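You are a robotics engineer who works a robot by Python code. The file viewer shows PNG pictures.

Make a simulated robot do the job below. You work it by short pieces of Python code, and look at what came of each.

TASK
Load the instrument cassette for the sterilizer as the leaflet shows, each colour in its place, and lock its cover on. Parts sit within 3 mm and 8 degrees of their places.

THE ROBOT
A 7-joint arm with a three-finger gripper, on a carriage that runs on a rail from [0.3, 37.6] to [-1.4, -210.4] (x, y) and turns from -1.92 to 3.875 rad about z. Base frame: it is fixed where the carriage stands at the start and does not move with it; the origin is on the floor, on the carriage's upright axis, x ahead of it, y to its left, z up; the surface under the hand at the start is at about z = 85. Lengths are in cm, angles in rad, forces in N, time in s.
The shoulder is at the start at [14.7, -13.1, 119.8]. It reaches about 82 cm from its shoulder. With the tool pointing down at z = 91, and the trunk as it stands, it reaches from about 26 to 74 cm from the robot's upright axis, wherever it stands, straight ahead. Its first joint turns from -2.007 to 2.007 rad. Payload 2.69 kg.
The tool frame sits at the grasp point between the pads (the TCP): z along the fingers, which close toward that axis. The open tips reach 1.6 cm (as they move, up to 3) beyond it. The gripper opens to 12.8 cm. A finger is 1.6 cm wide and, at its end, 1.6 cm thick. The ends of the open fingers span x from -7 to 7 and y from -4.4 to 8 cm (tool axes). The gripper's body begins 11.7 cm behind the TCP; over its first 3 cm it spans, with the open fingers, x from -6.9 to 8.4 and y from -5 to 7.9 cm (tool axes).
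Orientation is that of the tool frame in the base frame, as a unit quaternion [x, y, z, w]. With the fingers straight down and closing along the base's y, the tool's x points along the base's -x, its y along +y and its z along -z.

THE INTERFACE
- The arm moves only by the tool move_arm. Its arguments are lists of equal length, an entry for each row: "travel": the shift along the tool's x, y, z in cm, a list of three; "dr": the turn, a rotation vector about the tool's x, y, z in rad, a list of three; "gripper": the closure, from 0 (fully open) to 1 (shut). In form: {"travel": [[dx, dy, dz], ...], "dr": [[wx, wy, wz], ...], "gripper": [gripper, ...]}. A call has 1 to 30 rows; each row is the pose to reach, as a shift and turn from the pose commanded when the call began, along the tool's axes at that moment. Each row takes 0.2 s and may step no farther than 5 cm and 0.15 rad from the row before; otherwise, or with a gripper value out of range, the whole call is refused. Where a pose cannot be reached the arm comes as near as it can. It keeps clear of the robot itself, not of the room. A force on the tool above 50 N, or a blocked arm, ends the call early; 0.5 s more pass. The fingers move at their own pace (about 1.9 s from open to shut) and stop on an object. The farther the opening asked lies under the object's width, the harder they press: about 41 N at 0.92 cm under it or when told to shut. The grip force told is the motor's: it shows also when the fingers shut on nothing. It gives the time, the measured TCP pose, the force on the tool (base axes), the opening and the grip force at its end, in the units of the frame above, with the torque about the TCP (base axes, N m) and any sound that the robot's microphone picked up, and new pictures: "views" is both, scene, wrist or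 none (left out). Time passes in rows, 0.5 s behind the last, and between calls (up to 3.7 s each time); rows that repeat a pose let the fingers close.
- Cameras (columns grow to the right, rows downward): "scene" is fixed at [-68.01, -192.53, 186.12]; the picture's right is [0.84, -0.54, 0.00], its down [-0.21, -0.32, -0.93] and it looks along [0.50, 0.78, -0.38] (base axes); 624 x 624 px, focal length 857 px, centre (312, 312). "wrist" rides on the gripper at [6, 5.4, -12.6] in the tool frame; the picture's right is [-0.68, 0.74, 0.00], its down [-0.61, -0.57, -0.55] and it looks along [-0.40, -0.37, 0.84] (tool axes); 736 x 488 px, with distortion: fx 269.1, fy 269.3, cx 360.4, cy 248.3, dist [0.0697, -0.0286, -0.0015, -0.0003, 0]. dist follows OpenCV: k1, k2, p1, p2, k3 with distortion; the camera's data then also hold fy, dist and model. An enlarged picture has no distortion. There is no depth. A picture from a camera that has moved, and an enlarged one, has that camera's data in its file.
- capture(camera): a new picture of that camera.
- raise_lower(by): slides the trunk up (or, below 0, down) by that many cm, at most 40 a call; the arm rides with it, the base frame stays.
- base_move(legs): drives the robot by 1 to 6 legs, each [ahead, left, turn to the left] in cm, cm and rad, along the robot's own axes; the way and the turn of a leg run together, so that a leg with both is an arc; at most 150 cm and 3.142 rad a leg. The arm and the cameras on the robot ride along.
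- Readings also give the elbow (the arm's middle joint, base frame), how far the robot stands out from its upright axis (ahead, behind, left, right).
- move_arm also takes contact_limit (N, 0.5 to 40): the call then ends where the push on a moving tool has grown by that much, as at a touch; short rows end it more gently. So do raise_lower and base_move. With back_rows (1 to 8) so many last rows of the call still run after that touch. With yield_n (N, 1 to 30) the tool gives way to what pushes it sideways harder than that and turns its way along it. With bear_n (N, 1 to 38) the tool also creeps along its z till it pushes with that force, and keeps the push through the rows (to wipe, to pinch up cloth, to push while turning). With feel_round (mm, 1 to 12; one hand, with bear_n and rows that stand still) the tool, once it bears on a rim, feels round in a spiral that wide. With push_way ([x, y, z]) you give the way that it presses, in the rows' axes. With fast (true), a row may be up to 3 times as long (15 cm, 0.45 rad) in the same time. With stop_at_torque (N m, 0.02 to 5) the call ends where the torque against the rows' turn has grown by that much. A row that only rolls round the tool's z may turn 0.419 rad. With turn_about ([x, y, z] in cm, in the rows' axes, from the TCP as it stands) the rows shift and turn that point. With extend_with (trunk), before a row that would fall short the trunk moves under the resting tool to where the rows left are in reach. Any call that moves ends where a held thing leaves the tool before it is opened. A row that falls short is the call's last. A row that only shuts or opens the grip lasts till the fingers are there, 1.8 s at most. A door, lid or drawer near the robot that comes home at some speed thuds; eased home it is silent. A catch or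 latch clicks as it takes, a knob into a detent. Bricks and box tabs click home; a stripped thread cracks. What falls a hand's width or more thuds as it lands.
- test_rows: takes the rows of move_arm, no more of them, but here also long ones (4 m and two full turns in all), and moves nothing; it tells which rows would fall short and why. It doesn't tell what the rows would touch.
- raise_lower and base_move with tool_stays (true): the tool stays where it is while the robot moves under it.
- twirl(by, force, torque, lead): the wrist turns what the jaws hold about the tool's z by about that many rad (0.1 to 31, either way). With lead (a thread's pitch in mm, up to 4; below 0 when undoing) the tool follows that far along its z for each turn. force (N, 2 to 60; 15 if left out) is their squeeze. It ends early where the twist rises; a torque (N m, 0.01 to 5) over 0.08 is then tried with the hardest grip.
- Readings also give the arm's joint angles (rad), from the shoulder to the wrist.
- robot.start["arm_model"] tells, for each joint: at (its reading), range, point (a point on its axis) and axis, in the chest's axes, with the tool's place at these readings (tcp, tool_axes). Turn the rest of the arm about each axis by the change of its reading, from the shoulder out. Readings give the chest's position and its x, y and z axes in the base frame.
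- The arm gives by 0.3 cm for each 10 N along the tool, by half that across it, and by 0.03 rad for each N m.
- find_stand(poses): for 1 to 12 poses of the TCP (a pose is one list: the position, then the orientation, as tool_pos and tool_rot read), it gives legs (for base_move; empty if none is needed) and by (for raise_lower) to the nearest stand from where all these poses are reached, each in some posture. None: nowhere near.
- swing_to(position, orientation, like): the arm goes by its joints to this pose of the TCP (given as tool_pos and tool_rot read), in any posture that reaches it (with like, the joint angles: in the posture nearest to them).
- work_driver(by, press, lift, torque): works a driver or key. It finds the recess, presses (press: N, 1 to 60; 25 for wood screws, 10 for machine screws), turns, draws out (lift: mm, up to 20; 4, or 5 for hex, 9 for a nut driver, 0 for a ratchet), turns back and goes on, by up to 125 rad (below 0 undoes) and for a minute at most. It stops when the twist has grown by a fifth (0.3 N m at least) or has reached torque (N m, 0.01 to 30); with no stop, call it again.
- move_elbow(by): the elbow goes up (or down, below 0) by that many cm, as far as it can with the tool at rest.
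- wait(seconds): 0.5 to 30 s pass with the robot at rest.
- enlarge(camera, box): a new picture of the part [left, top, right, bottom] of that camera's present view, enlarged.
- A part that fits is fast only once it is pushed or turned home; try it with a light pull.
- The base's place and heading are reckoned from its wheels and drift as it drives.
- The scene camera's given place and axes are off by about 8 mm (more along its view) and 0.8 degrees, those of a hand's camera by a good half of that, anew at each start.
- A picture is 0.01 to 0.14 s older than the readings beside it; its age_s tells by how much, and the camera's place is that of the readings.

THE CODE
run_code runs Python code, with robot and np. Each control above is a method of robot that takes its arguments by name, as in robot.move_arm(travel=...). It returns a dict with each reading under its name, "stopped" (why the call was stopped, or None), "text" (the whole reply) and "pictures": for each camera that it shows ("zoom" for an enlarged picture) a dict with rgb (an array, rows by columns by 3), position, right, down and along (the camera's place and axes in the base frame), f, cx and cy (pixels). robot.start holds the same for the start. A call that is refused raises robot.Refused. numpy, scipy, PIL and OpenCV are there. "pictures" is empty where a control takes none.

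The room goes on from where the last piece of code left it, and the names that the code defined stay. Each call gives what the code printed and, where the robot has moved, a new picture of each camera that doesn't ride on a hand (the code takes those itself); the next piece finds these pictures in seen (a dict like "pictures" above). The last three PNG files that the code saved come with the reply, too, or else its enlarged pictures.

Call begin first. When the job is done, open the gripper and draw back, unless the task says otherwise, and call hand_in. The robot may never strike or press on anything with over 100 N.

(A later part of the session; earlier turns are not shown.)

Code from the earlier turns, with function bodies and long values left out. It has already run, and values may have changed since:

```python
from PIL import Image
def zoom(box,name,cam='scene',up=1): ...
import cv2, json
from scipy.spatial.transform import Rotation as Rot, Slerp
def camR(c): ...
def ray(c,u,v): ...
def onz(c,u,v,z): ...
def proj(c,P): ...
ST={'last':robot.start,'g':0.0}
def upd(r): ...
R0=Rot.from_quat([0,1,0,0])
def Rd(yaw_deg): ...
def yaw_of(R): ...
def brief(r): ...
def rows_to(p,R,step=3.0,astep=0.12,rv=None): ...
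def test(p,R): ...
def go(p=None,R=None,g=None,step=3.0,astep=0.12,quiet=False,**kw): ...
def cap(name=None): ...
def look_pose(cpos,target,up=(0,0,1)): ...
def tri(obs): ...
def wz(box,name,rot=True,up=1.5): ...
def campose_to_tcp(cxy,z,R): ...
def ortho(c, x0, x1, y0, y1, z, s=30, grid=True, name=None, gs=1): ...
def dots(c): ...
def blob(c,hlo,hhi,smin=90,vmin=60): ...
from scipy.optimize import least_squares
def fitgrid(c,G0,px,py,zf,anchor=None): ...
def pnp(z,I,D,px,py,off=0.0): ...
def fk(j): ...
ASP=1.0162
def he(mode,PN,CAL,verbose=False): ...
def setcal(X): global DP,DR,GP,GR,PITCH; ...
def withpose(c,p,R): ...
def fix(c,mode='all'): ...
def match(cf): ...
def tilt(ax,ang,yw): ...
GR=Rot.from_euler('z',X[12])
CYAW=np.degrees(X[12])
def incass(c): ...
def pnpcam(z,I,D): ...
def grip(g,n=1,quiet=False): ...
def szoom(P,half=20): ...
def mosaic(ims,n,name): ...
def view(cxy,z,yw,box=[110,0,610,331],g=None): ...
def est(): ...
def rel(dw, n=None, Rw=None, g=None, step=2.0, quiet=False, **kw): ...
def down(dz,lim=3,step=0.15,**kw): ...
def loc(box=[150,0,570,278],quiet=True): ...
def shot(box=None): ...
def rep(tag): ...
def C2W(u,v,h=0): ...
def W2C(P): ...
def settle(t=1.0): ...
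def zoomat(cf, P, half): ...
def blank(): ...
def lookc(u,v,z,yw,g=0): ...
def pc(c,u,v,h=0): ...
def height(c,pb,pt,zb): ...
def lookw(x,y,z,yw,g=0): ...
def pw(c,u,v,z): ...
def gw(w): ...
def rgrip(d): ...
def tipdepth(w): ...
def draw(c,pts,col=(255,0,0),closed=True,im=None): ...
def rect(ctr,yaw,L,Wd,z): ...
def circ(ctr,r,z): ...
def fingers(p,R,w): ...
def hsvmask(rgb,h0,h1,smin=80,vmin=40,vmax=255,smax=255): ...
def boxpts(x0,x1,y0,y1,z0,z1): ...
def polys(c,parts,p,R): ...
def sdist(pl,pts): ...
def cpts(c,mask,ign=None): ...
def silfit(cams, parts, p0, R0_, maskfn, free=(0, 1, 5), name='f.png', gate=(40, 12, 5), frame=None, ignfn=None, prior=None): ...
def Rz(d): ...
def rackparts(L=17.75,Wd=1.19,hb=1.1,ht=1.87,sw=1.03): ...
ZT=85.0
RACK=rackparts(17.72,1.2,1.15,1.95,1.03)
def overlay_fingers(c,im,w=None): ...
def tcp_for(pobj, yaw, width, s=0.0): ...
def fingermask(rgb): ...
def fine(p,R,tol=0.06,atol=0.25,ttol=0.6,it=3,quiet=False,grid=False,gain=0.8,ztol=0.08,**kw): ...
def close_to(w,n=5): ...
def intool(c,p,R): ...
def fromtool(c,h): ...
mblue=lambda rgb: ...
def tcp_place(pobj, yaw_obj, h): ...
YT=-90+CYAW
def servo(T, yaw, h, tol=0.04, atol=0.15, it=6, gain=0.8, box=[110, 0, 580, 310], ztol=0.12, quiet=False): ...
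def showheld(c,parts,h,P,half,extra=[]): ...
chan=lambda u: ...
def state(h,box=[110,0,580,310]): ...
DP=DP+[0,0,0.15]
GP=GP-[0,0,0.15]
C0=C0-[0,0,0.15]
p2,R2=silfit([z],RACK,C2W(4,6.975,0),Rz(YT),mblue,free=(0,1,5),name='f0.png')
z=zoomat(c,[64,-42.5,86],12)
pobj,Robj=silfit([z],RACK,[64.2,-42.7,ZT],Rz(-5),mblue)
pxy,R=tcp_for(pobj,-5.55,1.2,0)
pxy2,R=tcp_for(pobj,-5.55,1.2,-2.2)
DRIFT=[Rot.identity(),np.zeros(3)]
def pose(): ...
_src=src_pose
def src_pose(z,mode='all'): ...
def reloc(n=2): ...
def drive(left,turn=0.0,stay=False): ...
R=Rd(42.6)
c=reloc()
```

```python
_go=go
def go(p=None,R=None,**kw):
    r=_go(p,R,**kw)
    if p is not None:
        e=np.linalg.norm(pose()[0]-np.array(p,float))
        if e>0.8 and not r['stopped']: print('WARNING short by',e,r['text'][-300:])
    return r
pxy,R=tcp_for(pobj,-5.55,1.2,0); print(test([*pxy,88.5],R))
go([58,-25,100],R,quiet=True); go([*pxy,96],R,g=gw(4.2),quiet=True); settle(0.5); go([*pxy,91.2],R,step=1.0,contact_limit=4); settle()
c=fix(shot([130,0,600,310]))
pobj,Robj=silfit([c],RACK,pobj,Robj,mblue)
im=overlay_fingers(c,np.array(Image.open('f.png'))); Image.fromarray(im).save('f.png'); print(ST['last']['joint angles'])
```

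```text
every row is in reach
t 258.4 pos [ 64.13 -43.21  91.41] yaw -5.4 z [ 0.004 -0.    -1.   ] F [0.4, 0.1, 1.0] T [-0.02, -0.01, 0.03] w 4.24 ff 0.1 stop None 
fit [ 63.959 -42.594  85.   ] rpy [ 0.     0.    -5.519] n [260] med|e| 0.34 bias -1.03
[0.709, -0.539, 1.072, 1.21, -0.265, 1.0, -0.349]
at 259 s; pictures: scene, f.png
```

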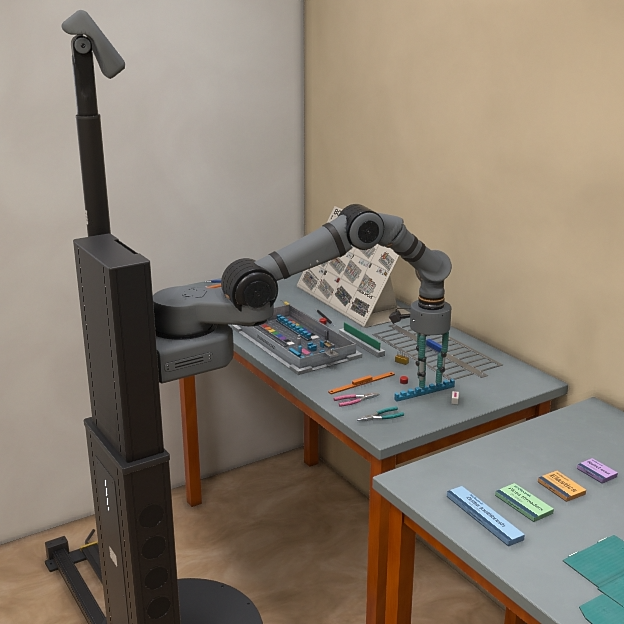

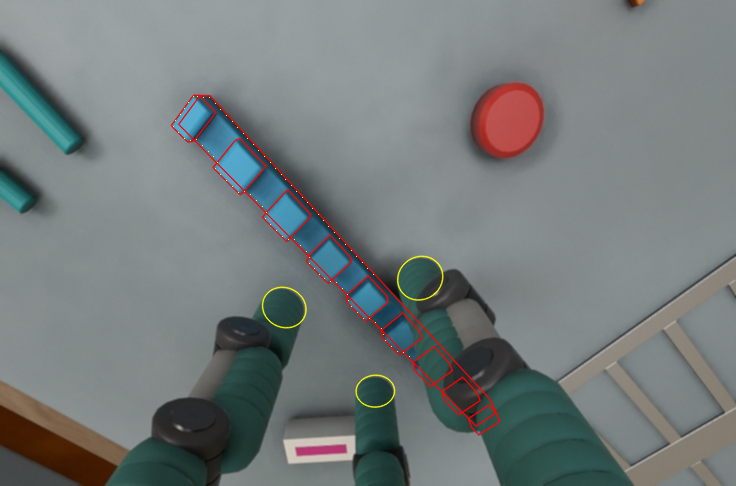

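```python
pxy,R=tcp_for(pobj,-5.53,1.2,0)
go([*pxy,88.65],R,step=0.5,contact_limit=4); fine([*pxy,88.65],R,tol=0.1,it=2)
r=close_to(1.65)
settle(); cg=fix(shot([130,0,600,310])); p2,R2=silfit([cg],RACK,pobj,Robj,mblue,name='f0.png')
HOLD=intool(cg,p2,R2); print(HOLD[0],(R0*HOLD[1]).as_euler('xyz',degrees=True))
rel([0,0,1.5],step=0.4,contact_limit=6,quiet=True); rel([0,0,8],step=2)
T=C2W(-4,6.975,0); YT=-90+CYAW
p,R=tcp_place(T+[0,0,8.5],YT,HOLD); print(p,test(p,R))
go(p,R,step=2.5,astep=0.08); settle(0.5)
p,R=tcp_place(T+[0,0,4.5],YT,HOLD); go(p,R,step=1,contact_limit=5)
c=state(HOLD)
p2,R2=silfit([c],RACK,*fromtool(c,HOLD),mblue,free=(0,1,5)); h=intool(c,p2,R2); print(h[0],(R0*h[1]).as_euler('xyz',degrees=True),W2C(p2))
mosaic([showheld(c,RACK,HOLD,p2+[0,7.5,1.5],3),showheld(c,RACK,HOLD,p2+[0,3,1.5],3)],2,'m.png')
```

```text
t 261.5 pos [ 63.82 -43.19  88.74] yaw -5.6 z [ 0.     0.004 -1.   ] F [-0.8, -0.8, 0.2] T [-0.01, 0.02, -0.02] w 4.24 ff 0.1 stop None 
  fine 0 err [ 0.079  0.083 -0.19 ] [-0.182 -0.029  0.126] 
  fine 1 err [-0.053  0.035 -0.105] [-0.149 -0.034  0.104] 
  fine 2 err [-0.029  0.082  0.066] [-0.212 -0.055  0.102] 
t 267.9 pos [ 64.01 -43.17  88.55] yaw -5.6 z [ 0.     0.004 -1.   ] F [-0.2, 0.4, 0.8] T [-0.02, -0.01, -0.02] w 2.13 ff 16.3 stop None 
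fit [ 63.993 -42.692  85.   ] rpy [ 0.     0.    -5.643] n [250] med|e| 0.39 bias -0.88
[-0.01   0.438  3.582] [-0.205 -0.074 -0.013]
t 271.7 pos [ 63.89 -43.08  98.19] yaw -5.6 z [ 0.     0.004 -1.   ] F [0.0, 0.1, -0.4] T [0.02, 0.01, 0.03] w 2.13 ff 16.0 stop None 
[48.461 10.263 97.385] every row is in reach
t 276.8 pos [48.47 10.24 97.24] yaw -90.4 z [ 0.     0.003 -1.   ] F [-0.4, 0.9, -1.0] T [0.01, -0.02, -0.01] w 2.13 ff 16.3 stop None 
t 279.3 pos [48.46 10.32 93.41] yaw -90.4 z [ 0.003 -0.    -1.   ] F [-0.4, -0.1, 0.1] T [-0.01, 0.0, 0.02] w 2.13 ff 15.6 stop None 
  held at [-3.932  6.93   4.638] rpy [ -0.183  -0.069 -89.847] F [-0.08, 0.26, -0.29] T [0.0, 0.0, 0.0] n 96
fit [48.976 10.208 89.941] rpy [ -0.183  -0.069 -90.224] n [205] med|e| 0.47 bias -1.72
[-0.005  0.448  3.582] [-0.205 -0.074  0.052] [-3.922  6.934  4.638]
at 280 s; pictures: scene, f0.png, f.png, m.png
```

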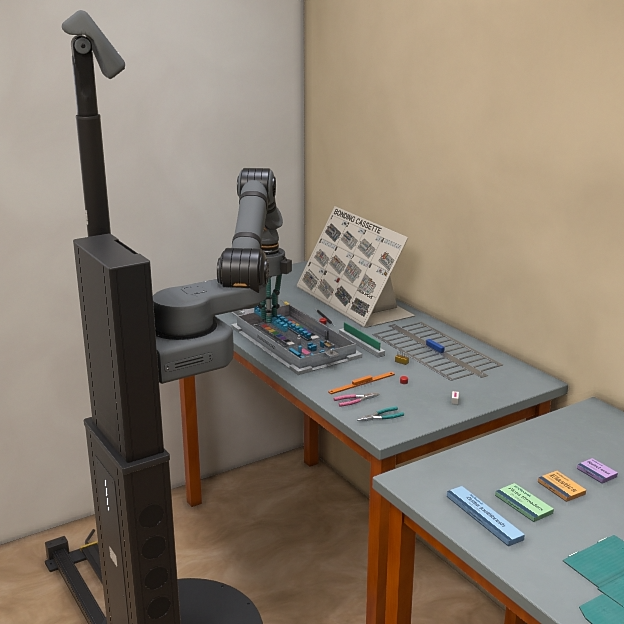

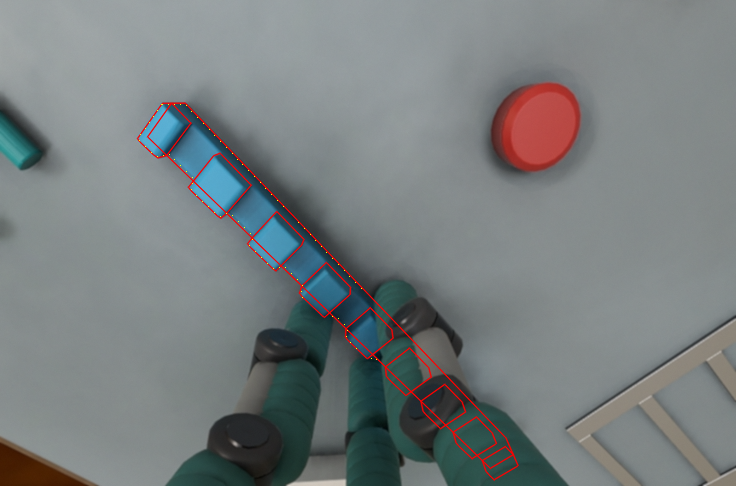

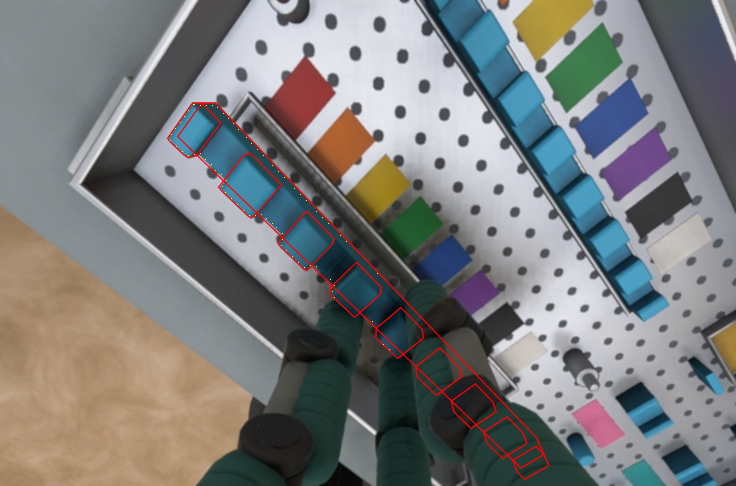

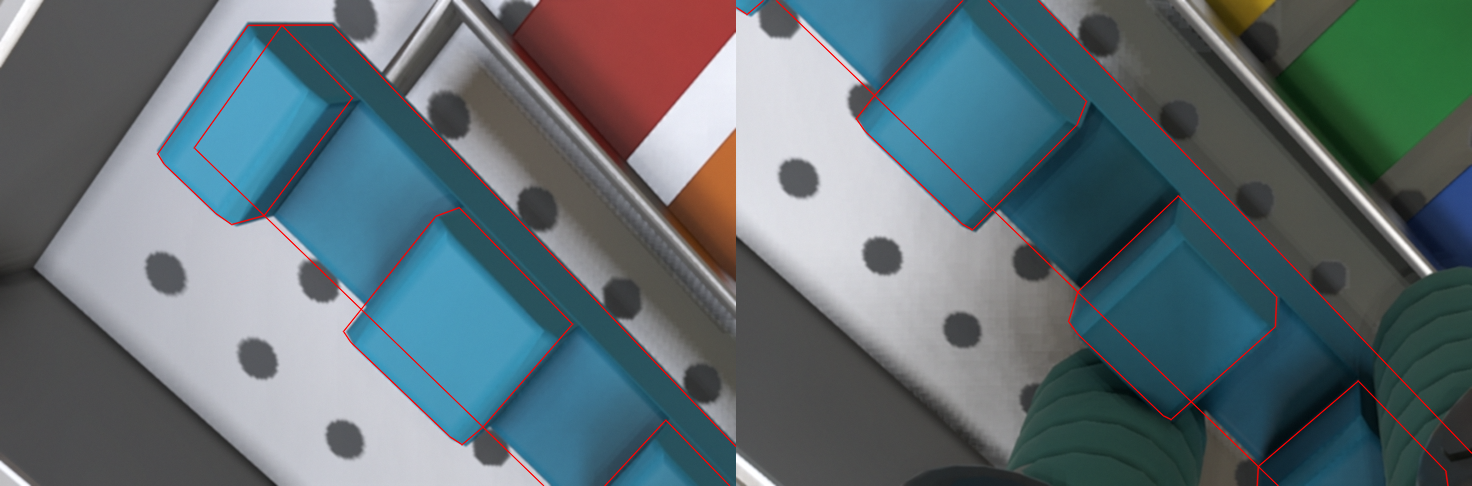

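```python
HOLD=h
rel([-0.07,0.04,-3.75],step=0.5,contact_limit=4)
c=servo(T+[0,0,0.75],YT,HOLD,tol=0.06,it=4)
r=down(1.1,lim=6,step=0.07); c=state(HOLD)
mosaic([showheld(c,RACK,HOLD,C2W(-4,14.5,1),3.5,chan(-4)),showheld(c,RACK,HOLD,C2W(-4,10,1),3.5,chan(-4))],2,'m.png')
```

```text
t 282.0 pos [48.34 10.14 89.61] yaw -90.3 z [ 0.  0. -1.] F [-0.7, -0.6, -0.4] T [0.0, -0.02, 0.0] w 2.13 ff 16.4 stop None 
  servo 0 err [-0.002  0.134 -0.014] yaw -0.23 tilt [ 0.006 -0.013] 71
  servo 1 err [-0.001  0.13  -0.016] yaw -0.23 tilt [ 0.004 -0.012] 71
  servo 2 err [ 0.026 -0.004 -0.002] yaw 0.26 tilt [-0.014  0.017] 66
  servo 3 err [-0.03  -0.09   0.013] yaw 0.26 tilt [-0.016  0.019] 65
  servo 4 err [ 0.022 -0.011 -0.074] yaw -0.23 tilt [ 0.007 -0.037] 65
t 293.0 pos [48.31 10.36 88.89] yaw -90.3 z [ 0.003 -0.    -1.   ] F [0.1, -0.6, -0.7] T [0.0, -0.04, -0.02] w 2.13 ff 15.3 stop stopped in row 16: the force on the tool changed by as much as was asked; the commanded pose now lies on the row's line, as far along as the tool got SOUND ['heard: snap']
  held at [-3.994  7.004  0.003] rpy [ -0.146  -0.12  -89.814] F [-0.67, -1.34, -0.15] T [-0.02, -0.01, 0.0] n 63
at 294 s; pictures: scene, m.png
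```

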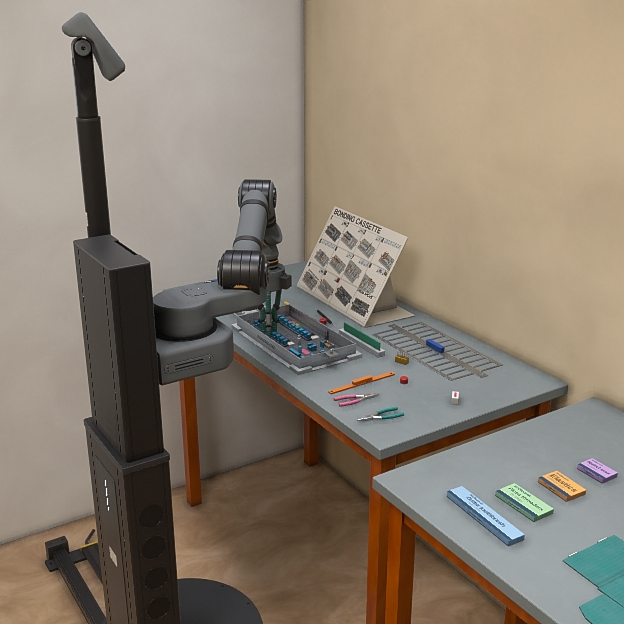

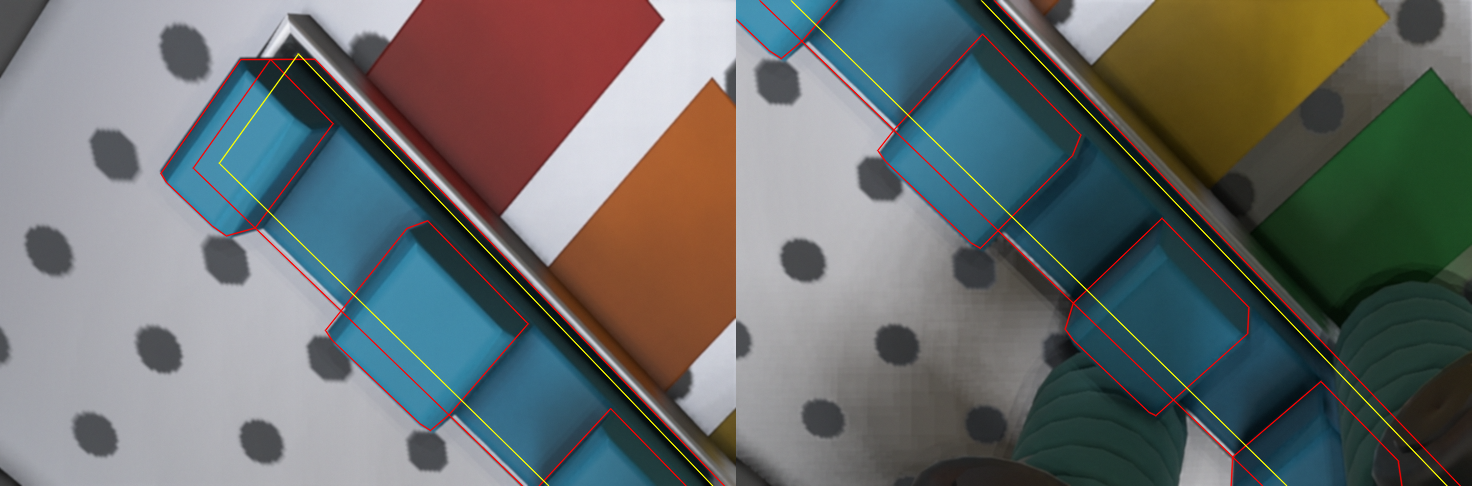

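```python
close_to(3.4,3); rel([0,0,3],step=0.7,contact_limit=5,quiet=True); rel([0,0,7],g=0,quiet=True)
go([55,-15,100],Rd(42.6),quiet=True)
drive(18)
c=lookc(-5,-3,99,42.6); c=reloc(1)
c=lookw(59,-9,97,42.6)
D1=[zoomat(c,[69,-9,87],12),zoomat(c,[69,-17,87],3.5),zoomat(c,[69,-0.5,87],3.5)]
c=lookw(68.5,-19,97,132.6)
D2=[zoomat(c,[69,-10,87],12),zoomat(c,[69,-17,87],3),zoomat(c,[69,-0.5,87],3.5)]
mosaic([a['rgb'] for ab in zip(D1,D2) for a in ab],2,'m.png')
```

```text
t 295.1 pos [48.41 10.38 88.9 ] yaw -90.3 z [ 0.001 -0.001 -1.   ] F [0.0, 0.7, -0.1] T [0.01, 0.0, -0.01] w 3.36 ff 0.0 stop None 
t 304.3 pos [ 55.5    3.14 100.04] yaw 42.5 z [-0.006 -0.002 -1.   ] F [0.4, 0.6, 0.5] T [-0.07, -0.01, 0.01] w 12.81 ff 0.0 stop None 
[0.03, -6.74, -0.007] [0.468, -0.918, 0.644, 1.684, -0.253, 0.955, -0.546]
loc n 132 corr [-0.006 -0.004  0.052] [-0.02  -0.099  0.026]
reloc 133 [-5. -9.] [ 7. 14.] [-0.001 -0.004  0.05 ] [-0.024 -0.08   0.025] drift [-0.015  0.038  0.   ] -0.010093453522763692
at 313 s; pictures: scene, m.png
```

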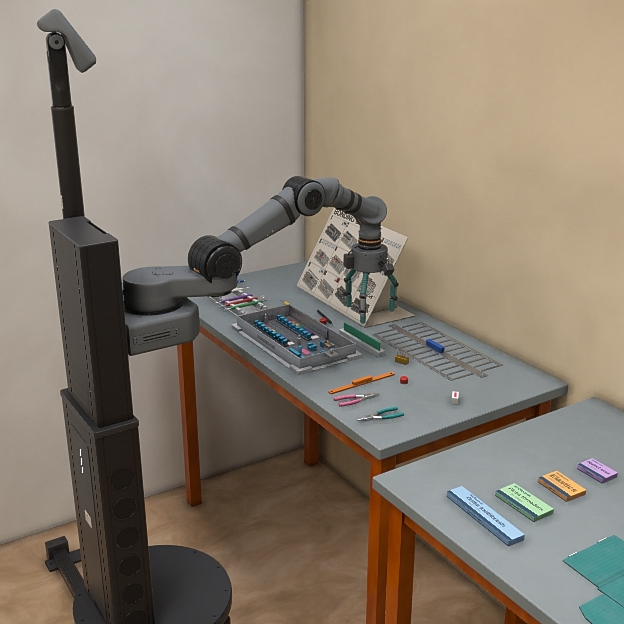

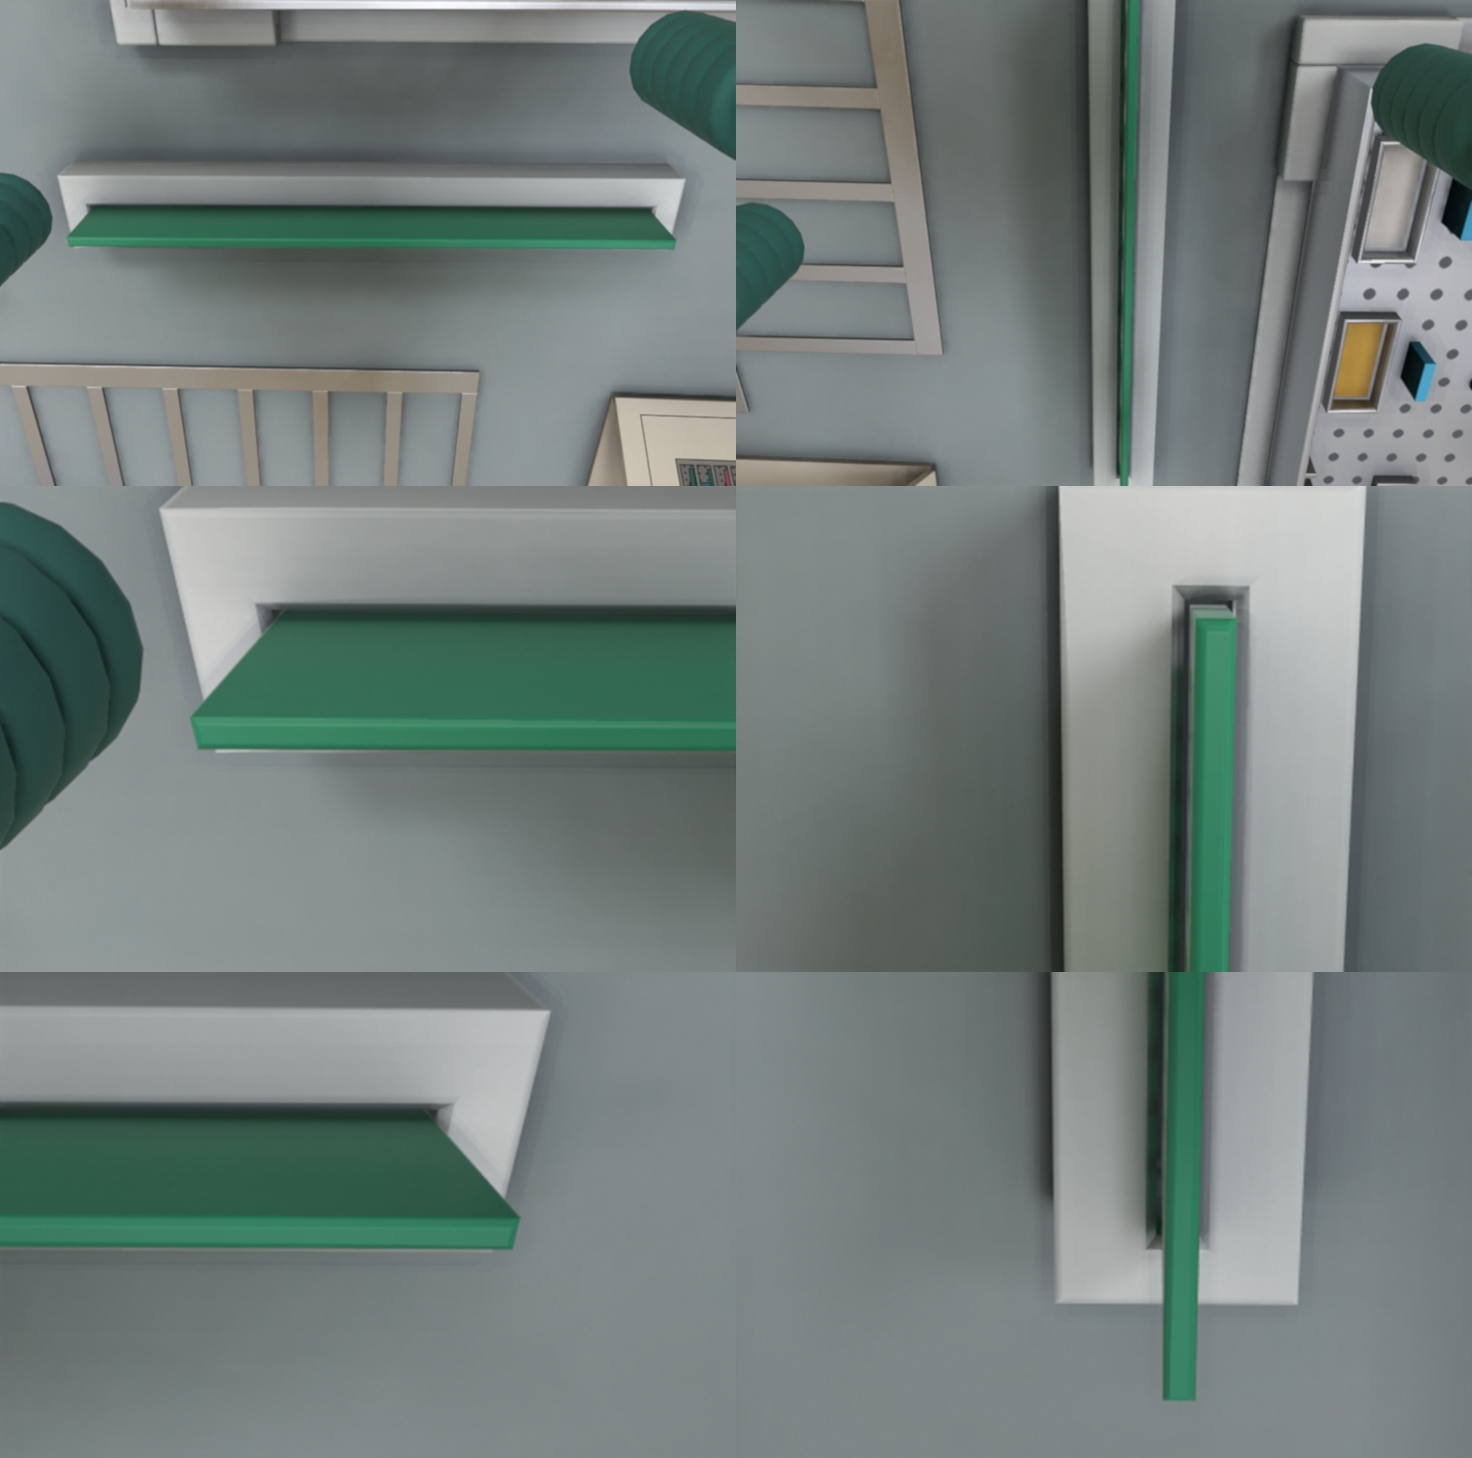

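```python
def T2(*obs):
    P,e=tri([(c,u+.5,v+.5) for c,u,v in obs]); print(P,np.abs(e).max()); return P
a=T2((D1[1],191,717-486),(D2[1],1238-736,618-486)); b=T2((D1[1],198,749-486),(D2[1],1196-736,618-486))
c_=T2((D1[2],520,1218-972),(D2[2],1196-736,1400-972)); d=T2((D1[2],513,1249-972),(D2[2],1163-736,1400-972))
T2((D1[2],551,1011-972),(D2[2],1298-736,1304-972)); T2((D1[1],257,604-486),(D2[1],1250-736,586-486))
print((a+b+c_+d)/4, np.linalg.norm((a+b-c_-d)/2), np.degrees(np.arctan2(*((c_+d-a-b)[1::-1]))))
print(test([69.3,-8.5,90],Rd(-90)),test([68.6,-8.5,90],Rd(90)),test([68.6,-8.5,97],Rd(90)))
```

```text
[ 68.023 -17.771  88.972] 3.8
[ 68.319 -17.774  88.975] 3.3
[68.156 -0.001 89.046] 1.7
[68.452  0.014 89.027] 1.5
[67.118  0.847 86.742] 2.0
[ 67.867 -17.916  86.664] 4.0
[68.238 -8.883 89.005] 17.779278257141193 89.57123010869165
would fall short: row 4, 5, 6, 7, 8, 9, 10, 11, 12, 13, 14, 15, 16, 17, 18, 19, 20 (row 4: joint 7 at its end (1 is at the shoulder); short by 0.2 cm and 0.052 rad; another posture of the arm reaches the last pose; with extend_with the robot looks for a place from which the rows are in reach) every row is in reach every row is in reach
at 313 s; pictures: scene
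```

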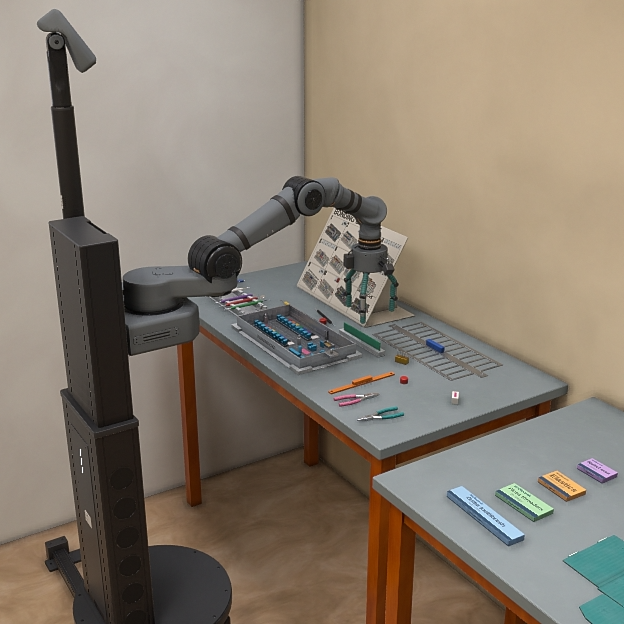

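```python
DIV=[boxpts(-8.89,8.89,-.15,.15,-3.6,0)]   # origin: middle of the top edge
DIVtop=[boxpts(-8.89,8.89,-.15,.15,-2.3,0)]
mgreen=lambda rgb: hsvmask(rgb,66,80,95,30)
pobj=np.array([68.238,-8.883,89.0]); Robj=Rz(89.57)
pxy,R=tcp_for(pobj,89.57,0.3,1.6)
go([*pxy,96],R,g=gw(2.8),quiet=True); settle(0.5); go([*pxy,92.8],R,step=1.0,contact_limit=4); fine([*pxy,92.8],R,tol=0.1,it=2)
c=fix(shot([130,0,600,310])); im=c['rgb'].copy()
for q in polys(c,DIVtop,pobj,Robj): cv2.polylines(im,[np.round((q-.5)*16).astype(np.int32)],True,(255,0,0),1,cv2.LINE_AA,4)
Image.fromarray(overlay_fingers(c,im)).resize((1472,972),Image.LANCZOS).save('f.png')
```

```text
t 317.4 pos [68.56 -7.2  92.7 ] yaw 89.7 z [ 0.  0. -1.] F [0.2, 0.4, -0.4] T [0.0, 0.0, 0.01] w 2.86 ff 0.7 stop None 
  fine 0 err [ 0.082 -0.195  0.03 ] [-0.006 -0.021 -0.057] 
  fine 1 err [ 0.067  0.005 -0.169] [-0.035  0.019 -0.022] 
  fine 2 err [ 0.037 -0.014 -0.031] [ 0.01   0.013 -0.017]
at 321 s; pictures: scene, f.png
```

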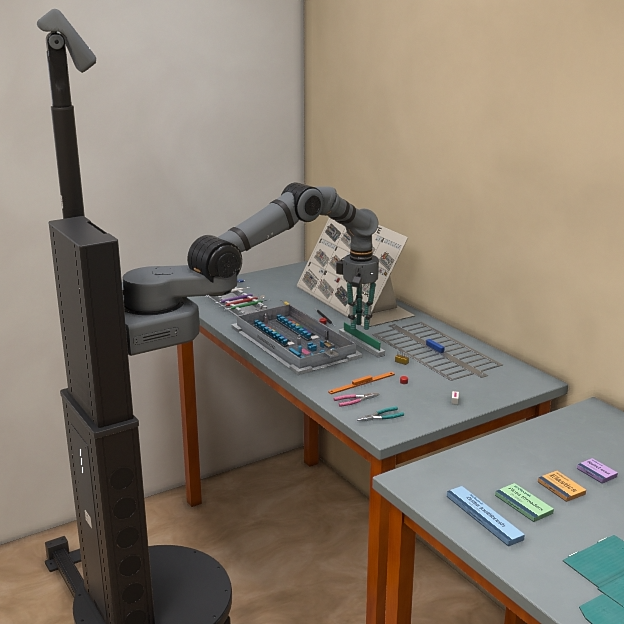

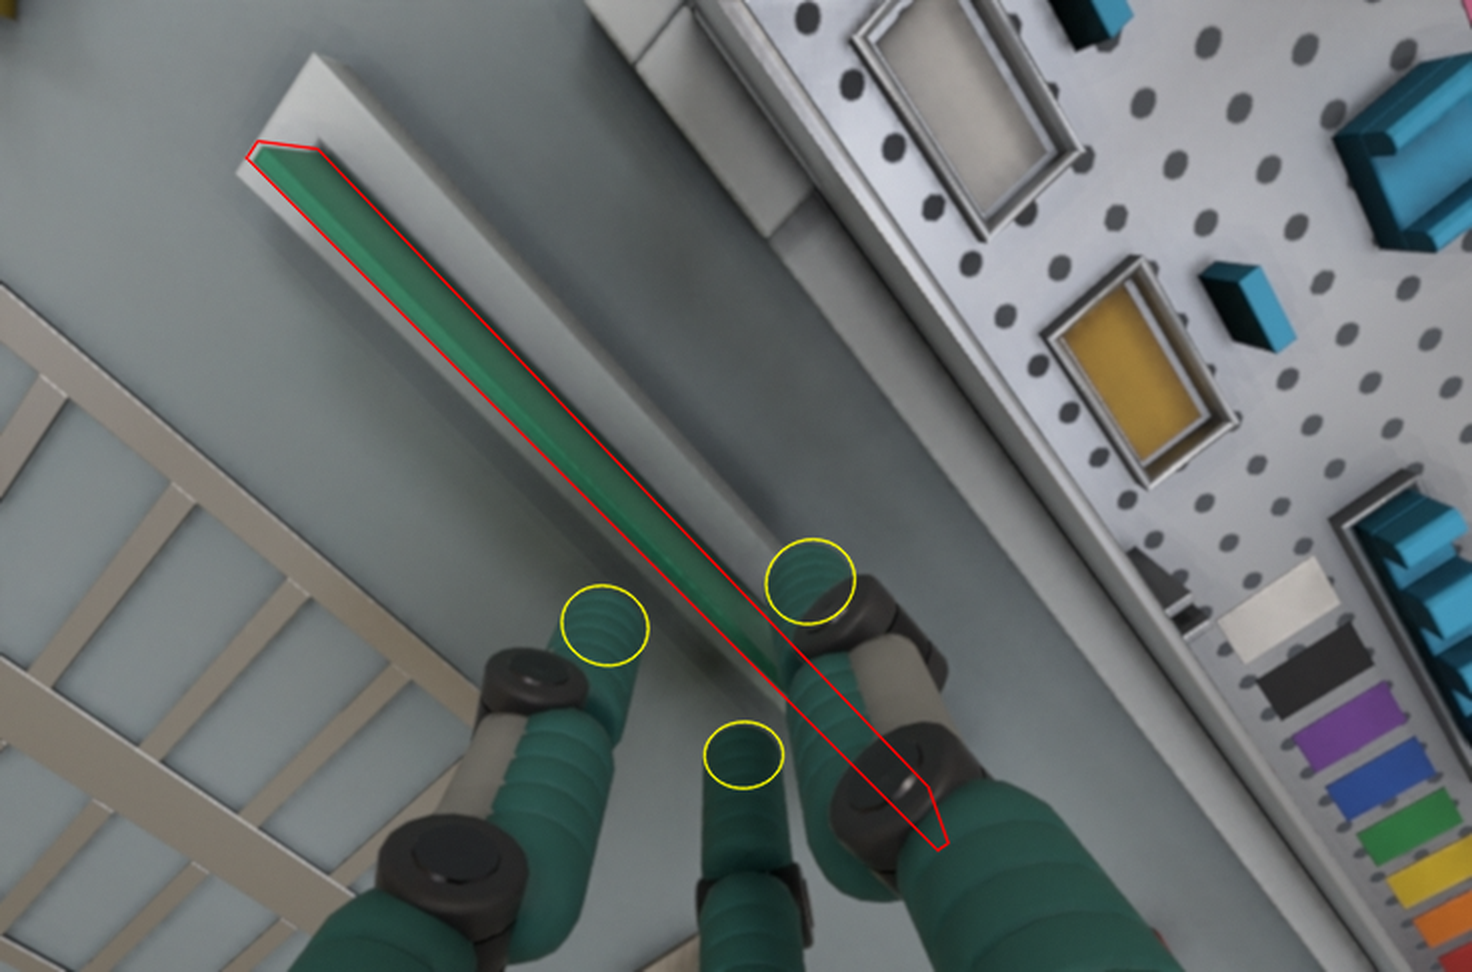

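```python
go([*(pxy+[0.03,0.03]),90.5],R,step=0.5,contact_limit=4); fine([*(pxy+[0.03,0.03]),90.5],R,tol=0.07,it=3)
r=close_to(0.45); settle(); print(ST['last'].get('mean force'))
cg=fix(shot([130,0,600,310])); HOLD=intool(cg,pobj,Robj); print(HOLD[0],(R0*HOLD[1]).as_euler('xyz',degrees=True))
rel([0,0,2.5],step=0.3,contact_limit=10); rel([0,0,4],step=1,contact_limit=10); settle()
c=fix(shot([130,0,600,310])); p,Ro=fromtool(c,HOLD)
mosaic([showheld(c,DIV,HOLD,p+Ro.apply([-8,0,-1.8]),3.2),showheld(c,DIV,HOLD,p+Ro.apply([-2,0,-1.8]),3.2)],2,'m.png')
zoom([330,270,400,340],'s.png',up=1.5)
```

```text
t 322.7 pos [68.68 -7.39 90.41] yaw 89.7 z [ 0.  0. -1.] F [-0.5, 0.1, 0.0] T [0.0, 0.01, -0.03] w 2.86 ff 0.0 stop None 
  fine 0 err [-0.083  0.058  0.015] [ 0.004  0.064 -0.076] 
  fine 1 err [0.053 0.06  0.084] [-0.01   0.008  0.015] 
  fine 2 err [ 0.025  0.015 -0.129] [-0.017  0.01  -0.014] 
  fine 3 err [0.047 0.033 0.042] [-0.007 -0.031 -0.014] 
t 331.0 pos [68.63 -7.3  90.5 ] yaw 89.7 z [ 0.  0. -1.] F [-0.3, 0.1, -0.6] T [0.0, 0.01, -0.02] w 0.9 ff 16.0 stop None 
[-0.38, -0.03, 0.05]
[1.569 0.323 1.464] [-0.005  0.013 -0.018]
t 334.2 pos [68.59 -7.1  92.98] yaw 89.7 z [ 0.  0. -1.] F [-0.4, -0.6, 0.0] T [0.02, 0.0, 0.0] w 0.9 ff 16.4 stop None 
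t 336.3 pos [68.57 -7.26 97.02] yaw 89.7 z [ 0.  0. -1.] F [0.9, -0.6, -1.1] T [-0.04, -0.02, 0.0] w 0.9 ff 15.7 stop None
at 337 s; pictures: scene, m.png, s.png
```

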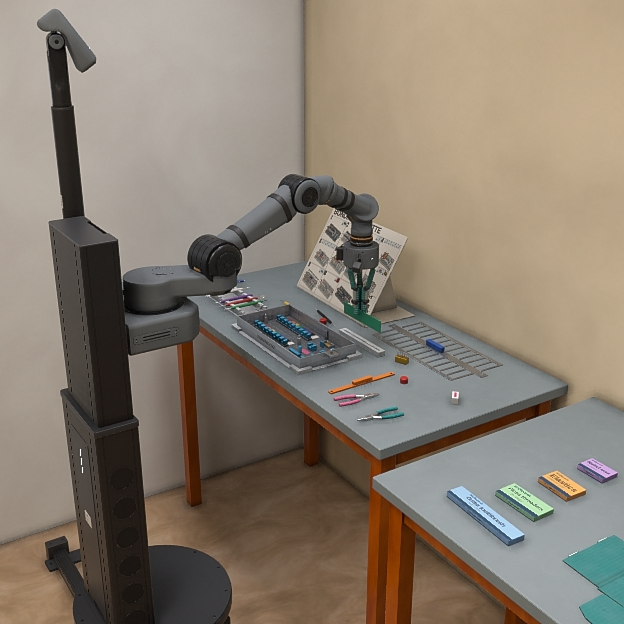

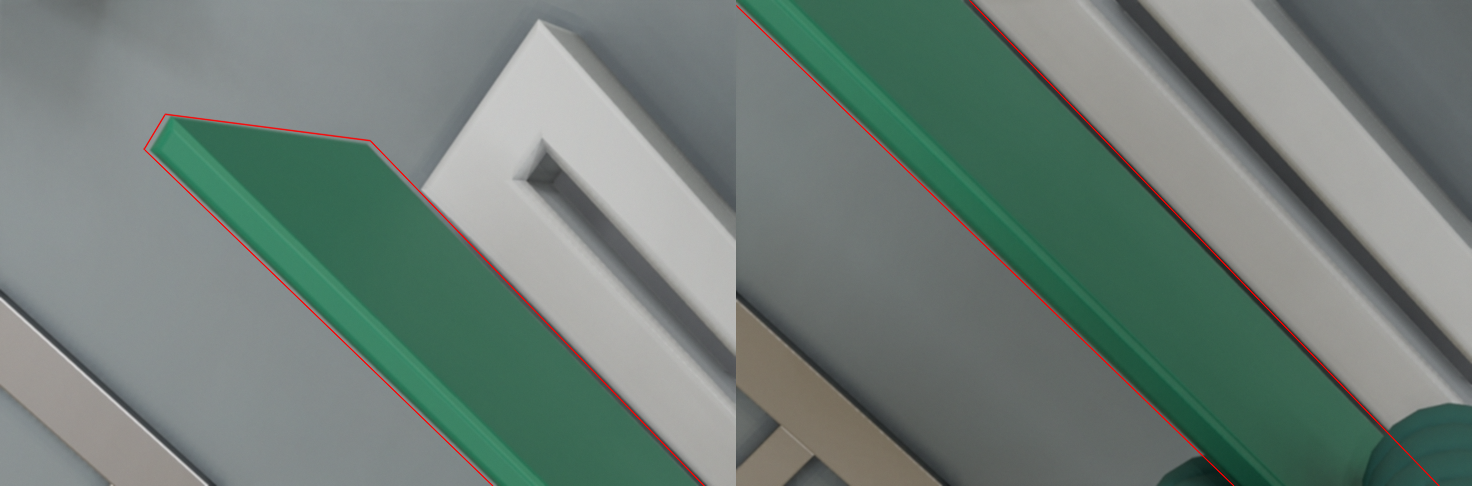

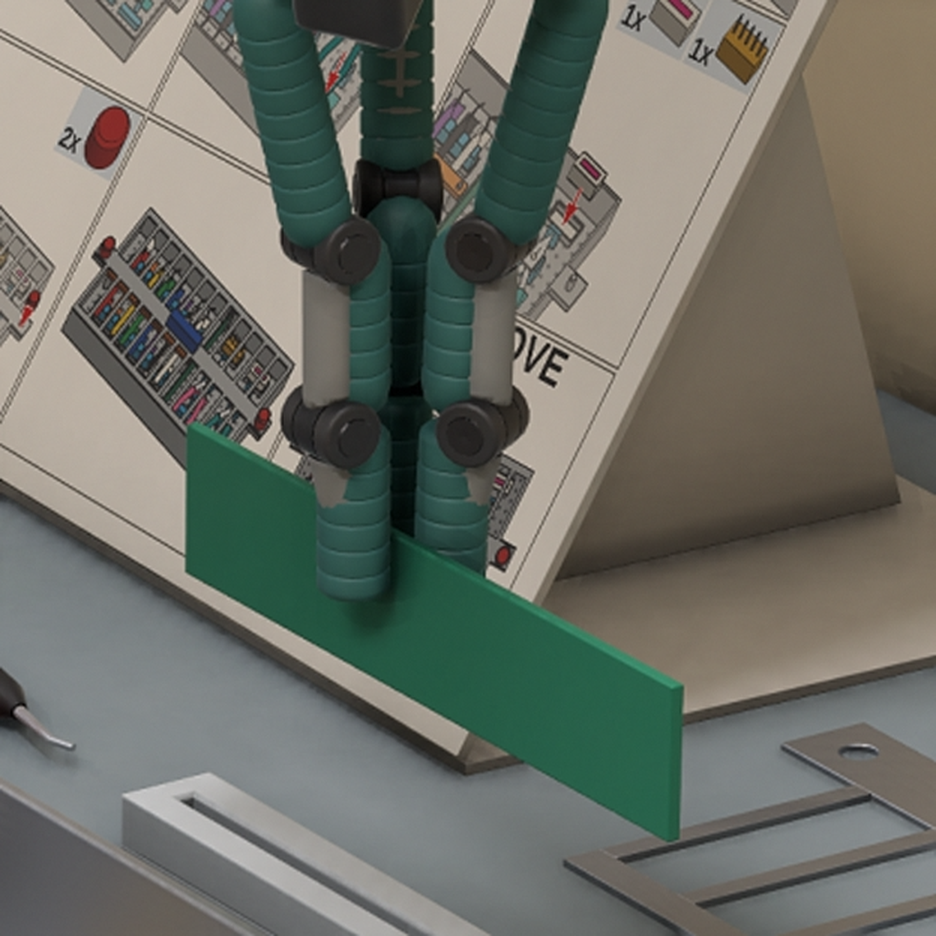

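```python
DIV=[boxpts(-8.89,8.89,-.15,.15,-3.52,0)]
HOLD=(np.array([1.545,0.32,1.53]),HOLD[1])
T=C2W(0,-3.99,3.52); YT=CYAW
rel([-6,0,1],quiet=True)
p,R=tcp_place(T+[0,0,7],YT,HOLD); go(p,R,step=2,astep=0.08); settle(0.5)
p,R=tcp_place(T+[0,0,4.3],YT,HOLD); go(p,R,step=0.7,contact_limit=4)
c=servo(T+[0,0,4.1],YT,HOLD,tol=0.05,atol=0.25,it=5)
p,Ro=fromtool(c,HOLD)
slot=[rect(C2W(-8.66,-4),YT,0.68,0.36,C0[2]+2.8)]
mosaic([showheld(c,DIV,HOLD,p+Ro.apply([-8,0,-3.5]),3.2,slot),c['rgb']],2,'m.png')
```

```text
t 343.1 pos [54.39 -1.11 97.26] yaw -0.6 z [ 0.002 -0.    -1.   ] F [-0.5, -0.4, -0.2] T [-0.01, 0.0, -0.02] w 0.9 ff 15.9 stop None 
t 345.1 pos [54.48 -0.87 94.5 ] yaw -0.3 z [ 0.002 -0.    -1.   ] F [-0.3, -0.2, -0.8] T [-0.01, -0.02, 0.04] w 0.9 ff 15.6 stop None 
  servo 0 err [-0.184 -0.146 -0.184] yaw 0.04 tilt [ 0.409 -0.085] 103
  servo 1 err [-0.003 -0.039  0.029] yaw 0.02 tilt [ 0.374 -0.117] 99
at 348 s; pictures: scene, m.png
```

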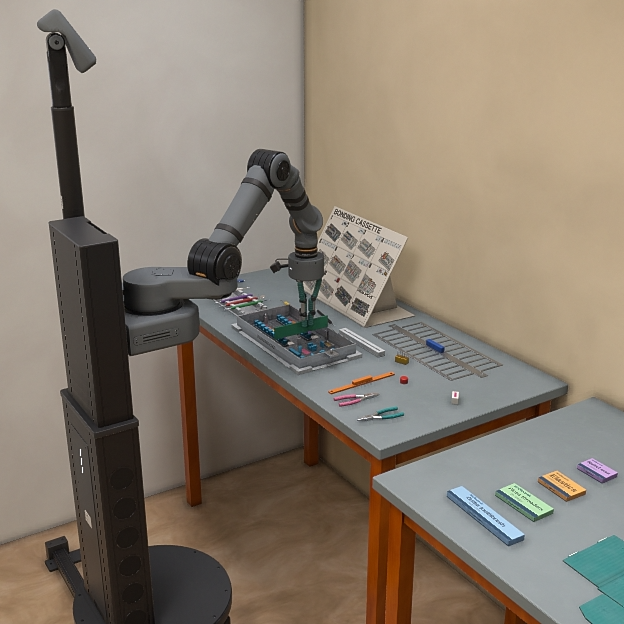

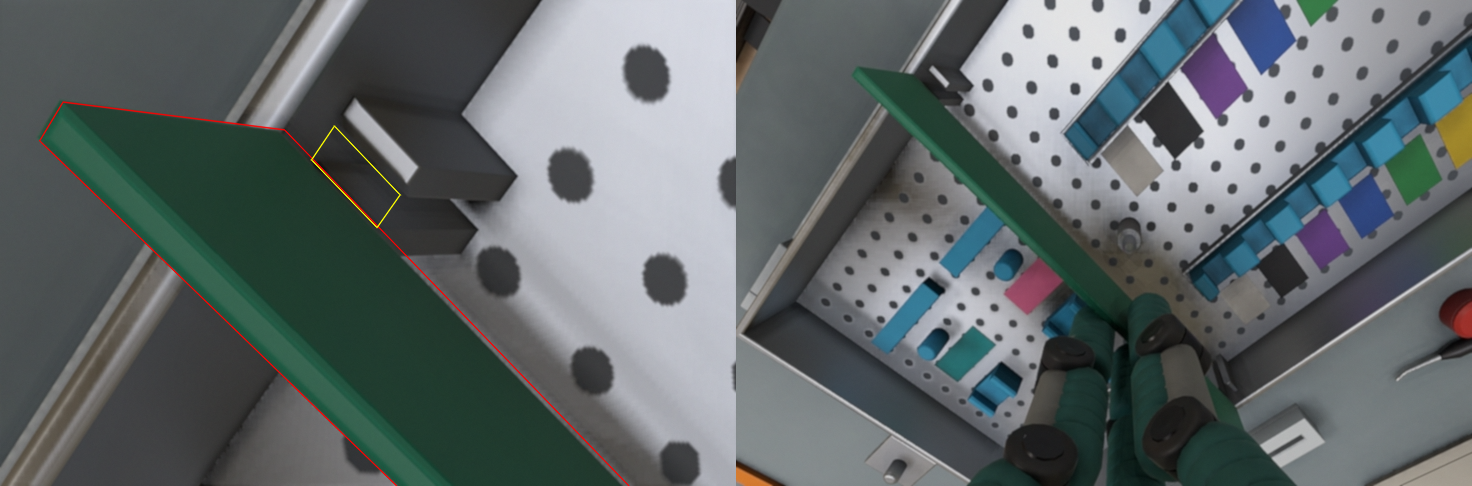

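```python
def lower(T,h,hs,lim=5,step=0.1,gain=0.7):
    # go down through heights hs above the target, trimming sideways as it goes
    c=loc([110,0,580,310])
    for hh in hs:
        p,Ro=fromtool(c,h); d=np.array(T)+[0,0,hh]-p; d[:2]*=gain
        r=rel(d,n=int(min(30,max(2,np.ceil(abs(d[2])/step)))),contact_limit=lim); c=state(h)
        if r['stopped']: break
    return c,r
c,r=lower(T,HOLD,[3.1,2.2,0.6,-0.3])
p,Ro=fromtool(c,HOLD)
mosaic([showheld(c,DIV,HOLD,p+Ro.apply([-8,0,-1.5]),3.2,slot),c['rgb']],2,'m.png')
```

```text
t 349.9 pos [54.37 -1.11 93.64] yaw -0.6 z [-0.008 -0.004 -1.   ] F [3.2, 1.2, 2.8] T [0.03, 0.15, -0.11] w 0.9 ff 15.5 stop None 
  held at [-0.002 -4.094  6.84 ] rpy [-0.258  0.291 -0.245] F [2.9, 0.84, 2.02] T [0.05, 0.11, -0.1] n 96
t 351.9 pos [54.36 -1.2  93.59] yaw -0.8 z [-0.006 -0.002 -1.   ] F [0.8, -0.1, 2.0] T [0.01, 0.02, -0.03] w 0.9 ff 15.7 stop stopped in row 3: the force on the tool changed by as much as was asked; the commanded pose now lies on the row's line, as far along as the tool got 
  held at [-0.017 -4.189  6.804] rpy [-0.175  0.307 -0.369] F [1.31, 0.17, 0.87] T [0.05, 0.06, -0.06] n 96
at 353 s; pictures: scene, m.png
```

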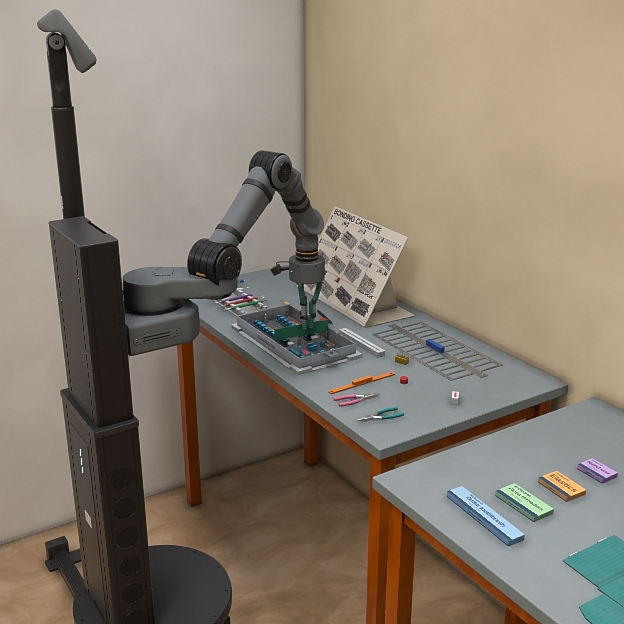

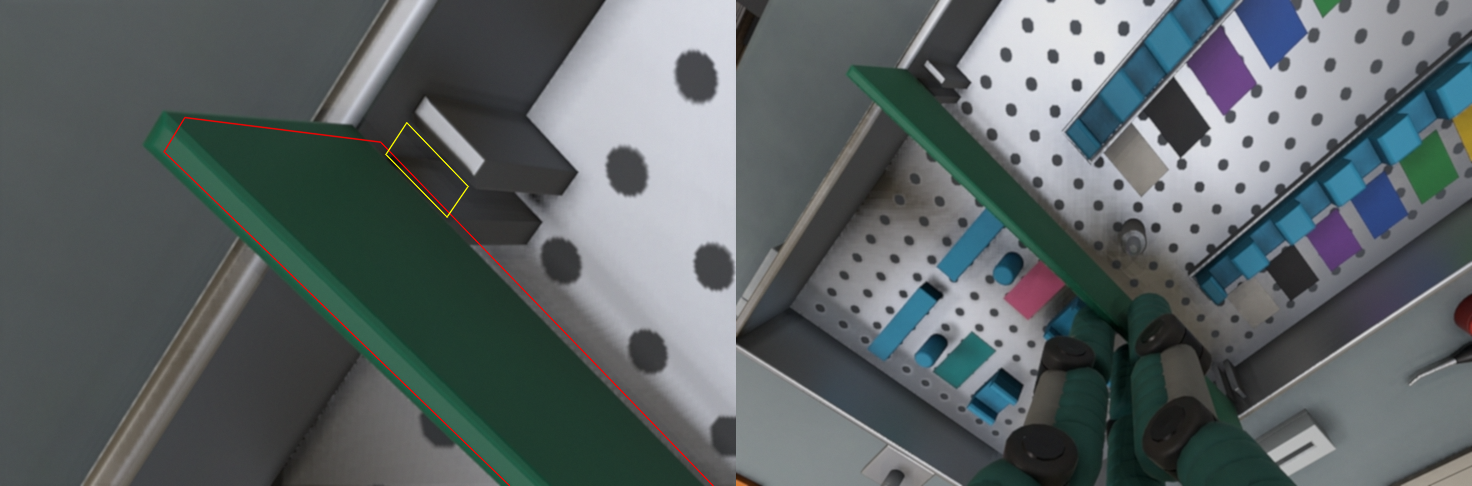

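```python
rel([0.05,0.15,0.9],step=0.3); c=state(HOLD)
p,Ro=fromtool(c,HOLD)
zs=[zoomat(c,p+Ro.apply([-8,0,-1.8]),3.2),zoomat(c,p+Ro.apply([-3,0,-1.8]),3.2),zoomat(c,p+Ro.apply([8.5,0,-2.5]),3.0)]
mosaic([z['rgb'] for z in zs]+[c['rgb']],2,'m.png')
print(cv2.cvtColor(zs[0]['rgb'][250:252,400:402],cv2.COLOR_RGB2HSV))
```

```text
t 353.7 pos [54.22 -1.08 94.36] yaw -0.7 z [-0.004 -0.004 -1.   ] F [-0.8, -0.2, -1.4] T [0.0, -0.03, 0.04] w 0.9 ff 15.4 stop None 
  held at [-0.049 -4.063  7.631] rpy [-0.229  0.274 -0.279] F [0.14, 0.32, -0.36] T [0.0, 0.02, -0.02] n 99
[[[ 74 117  59]
  [ 74 117  59]]

 [[ 74 117  59]
  [ 74 119  58]]]
at 355 s; pictures: scene, m.png
```

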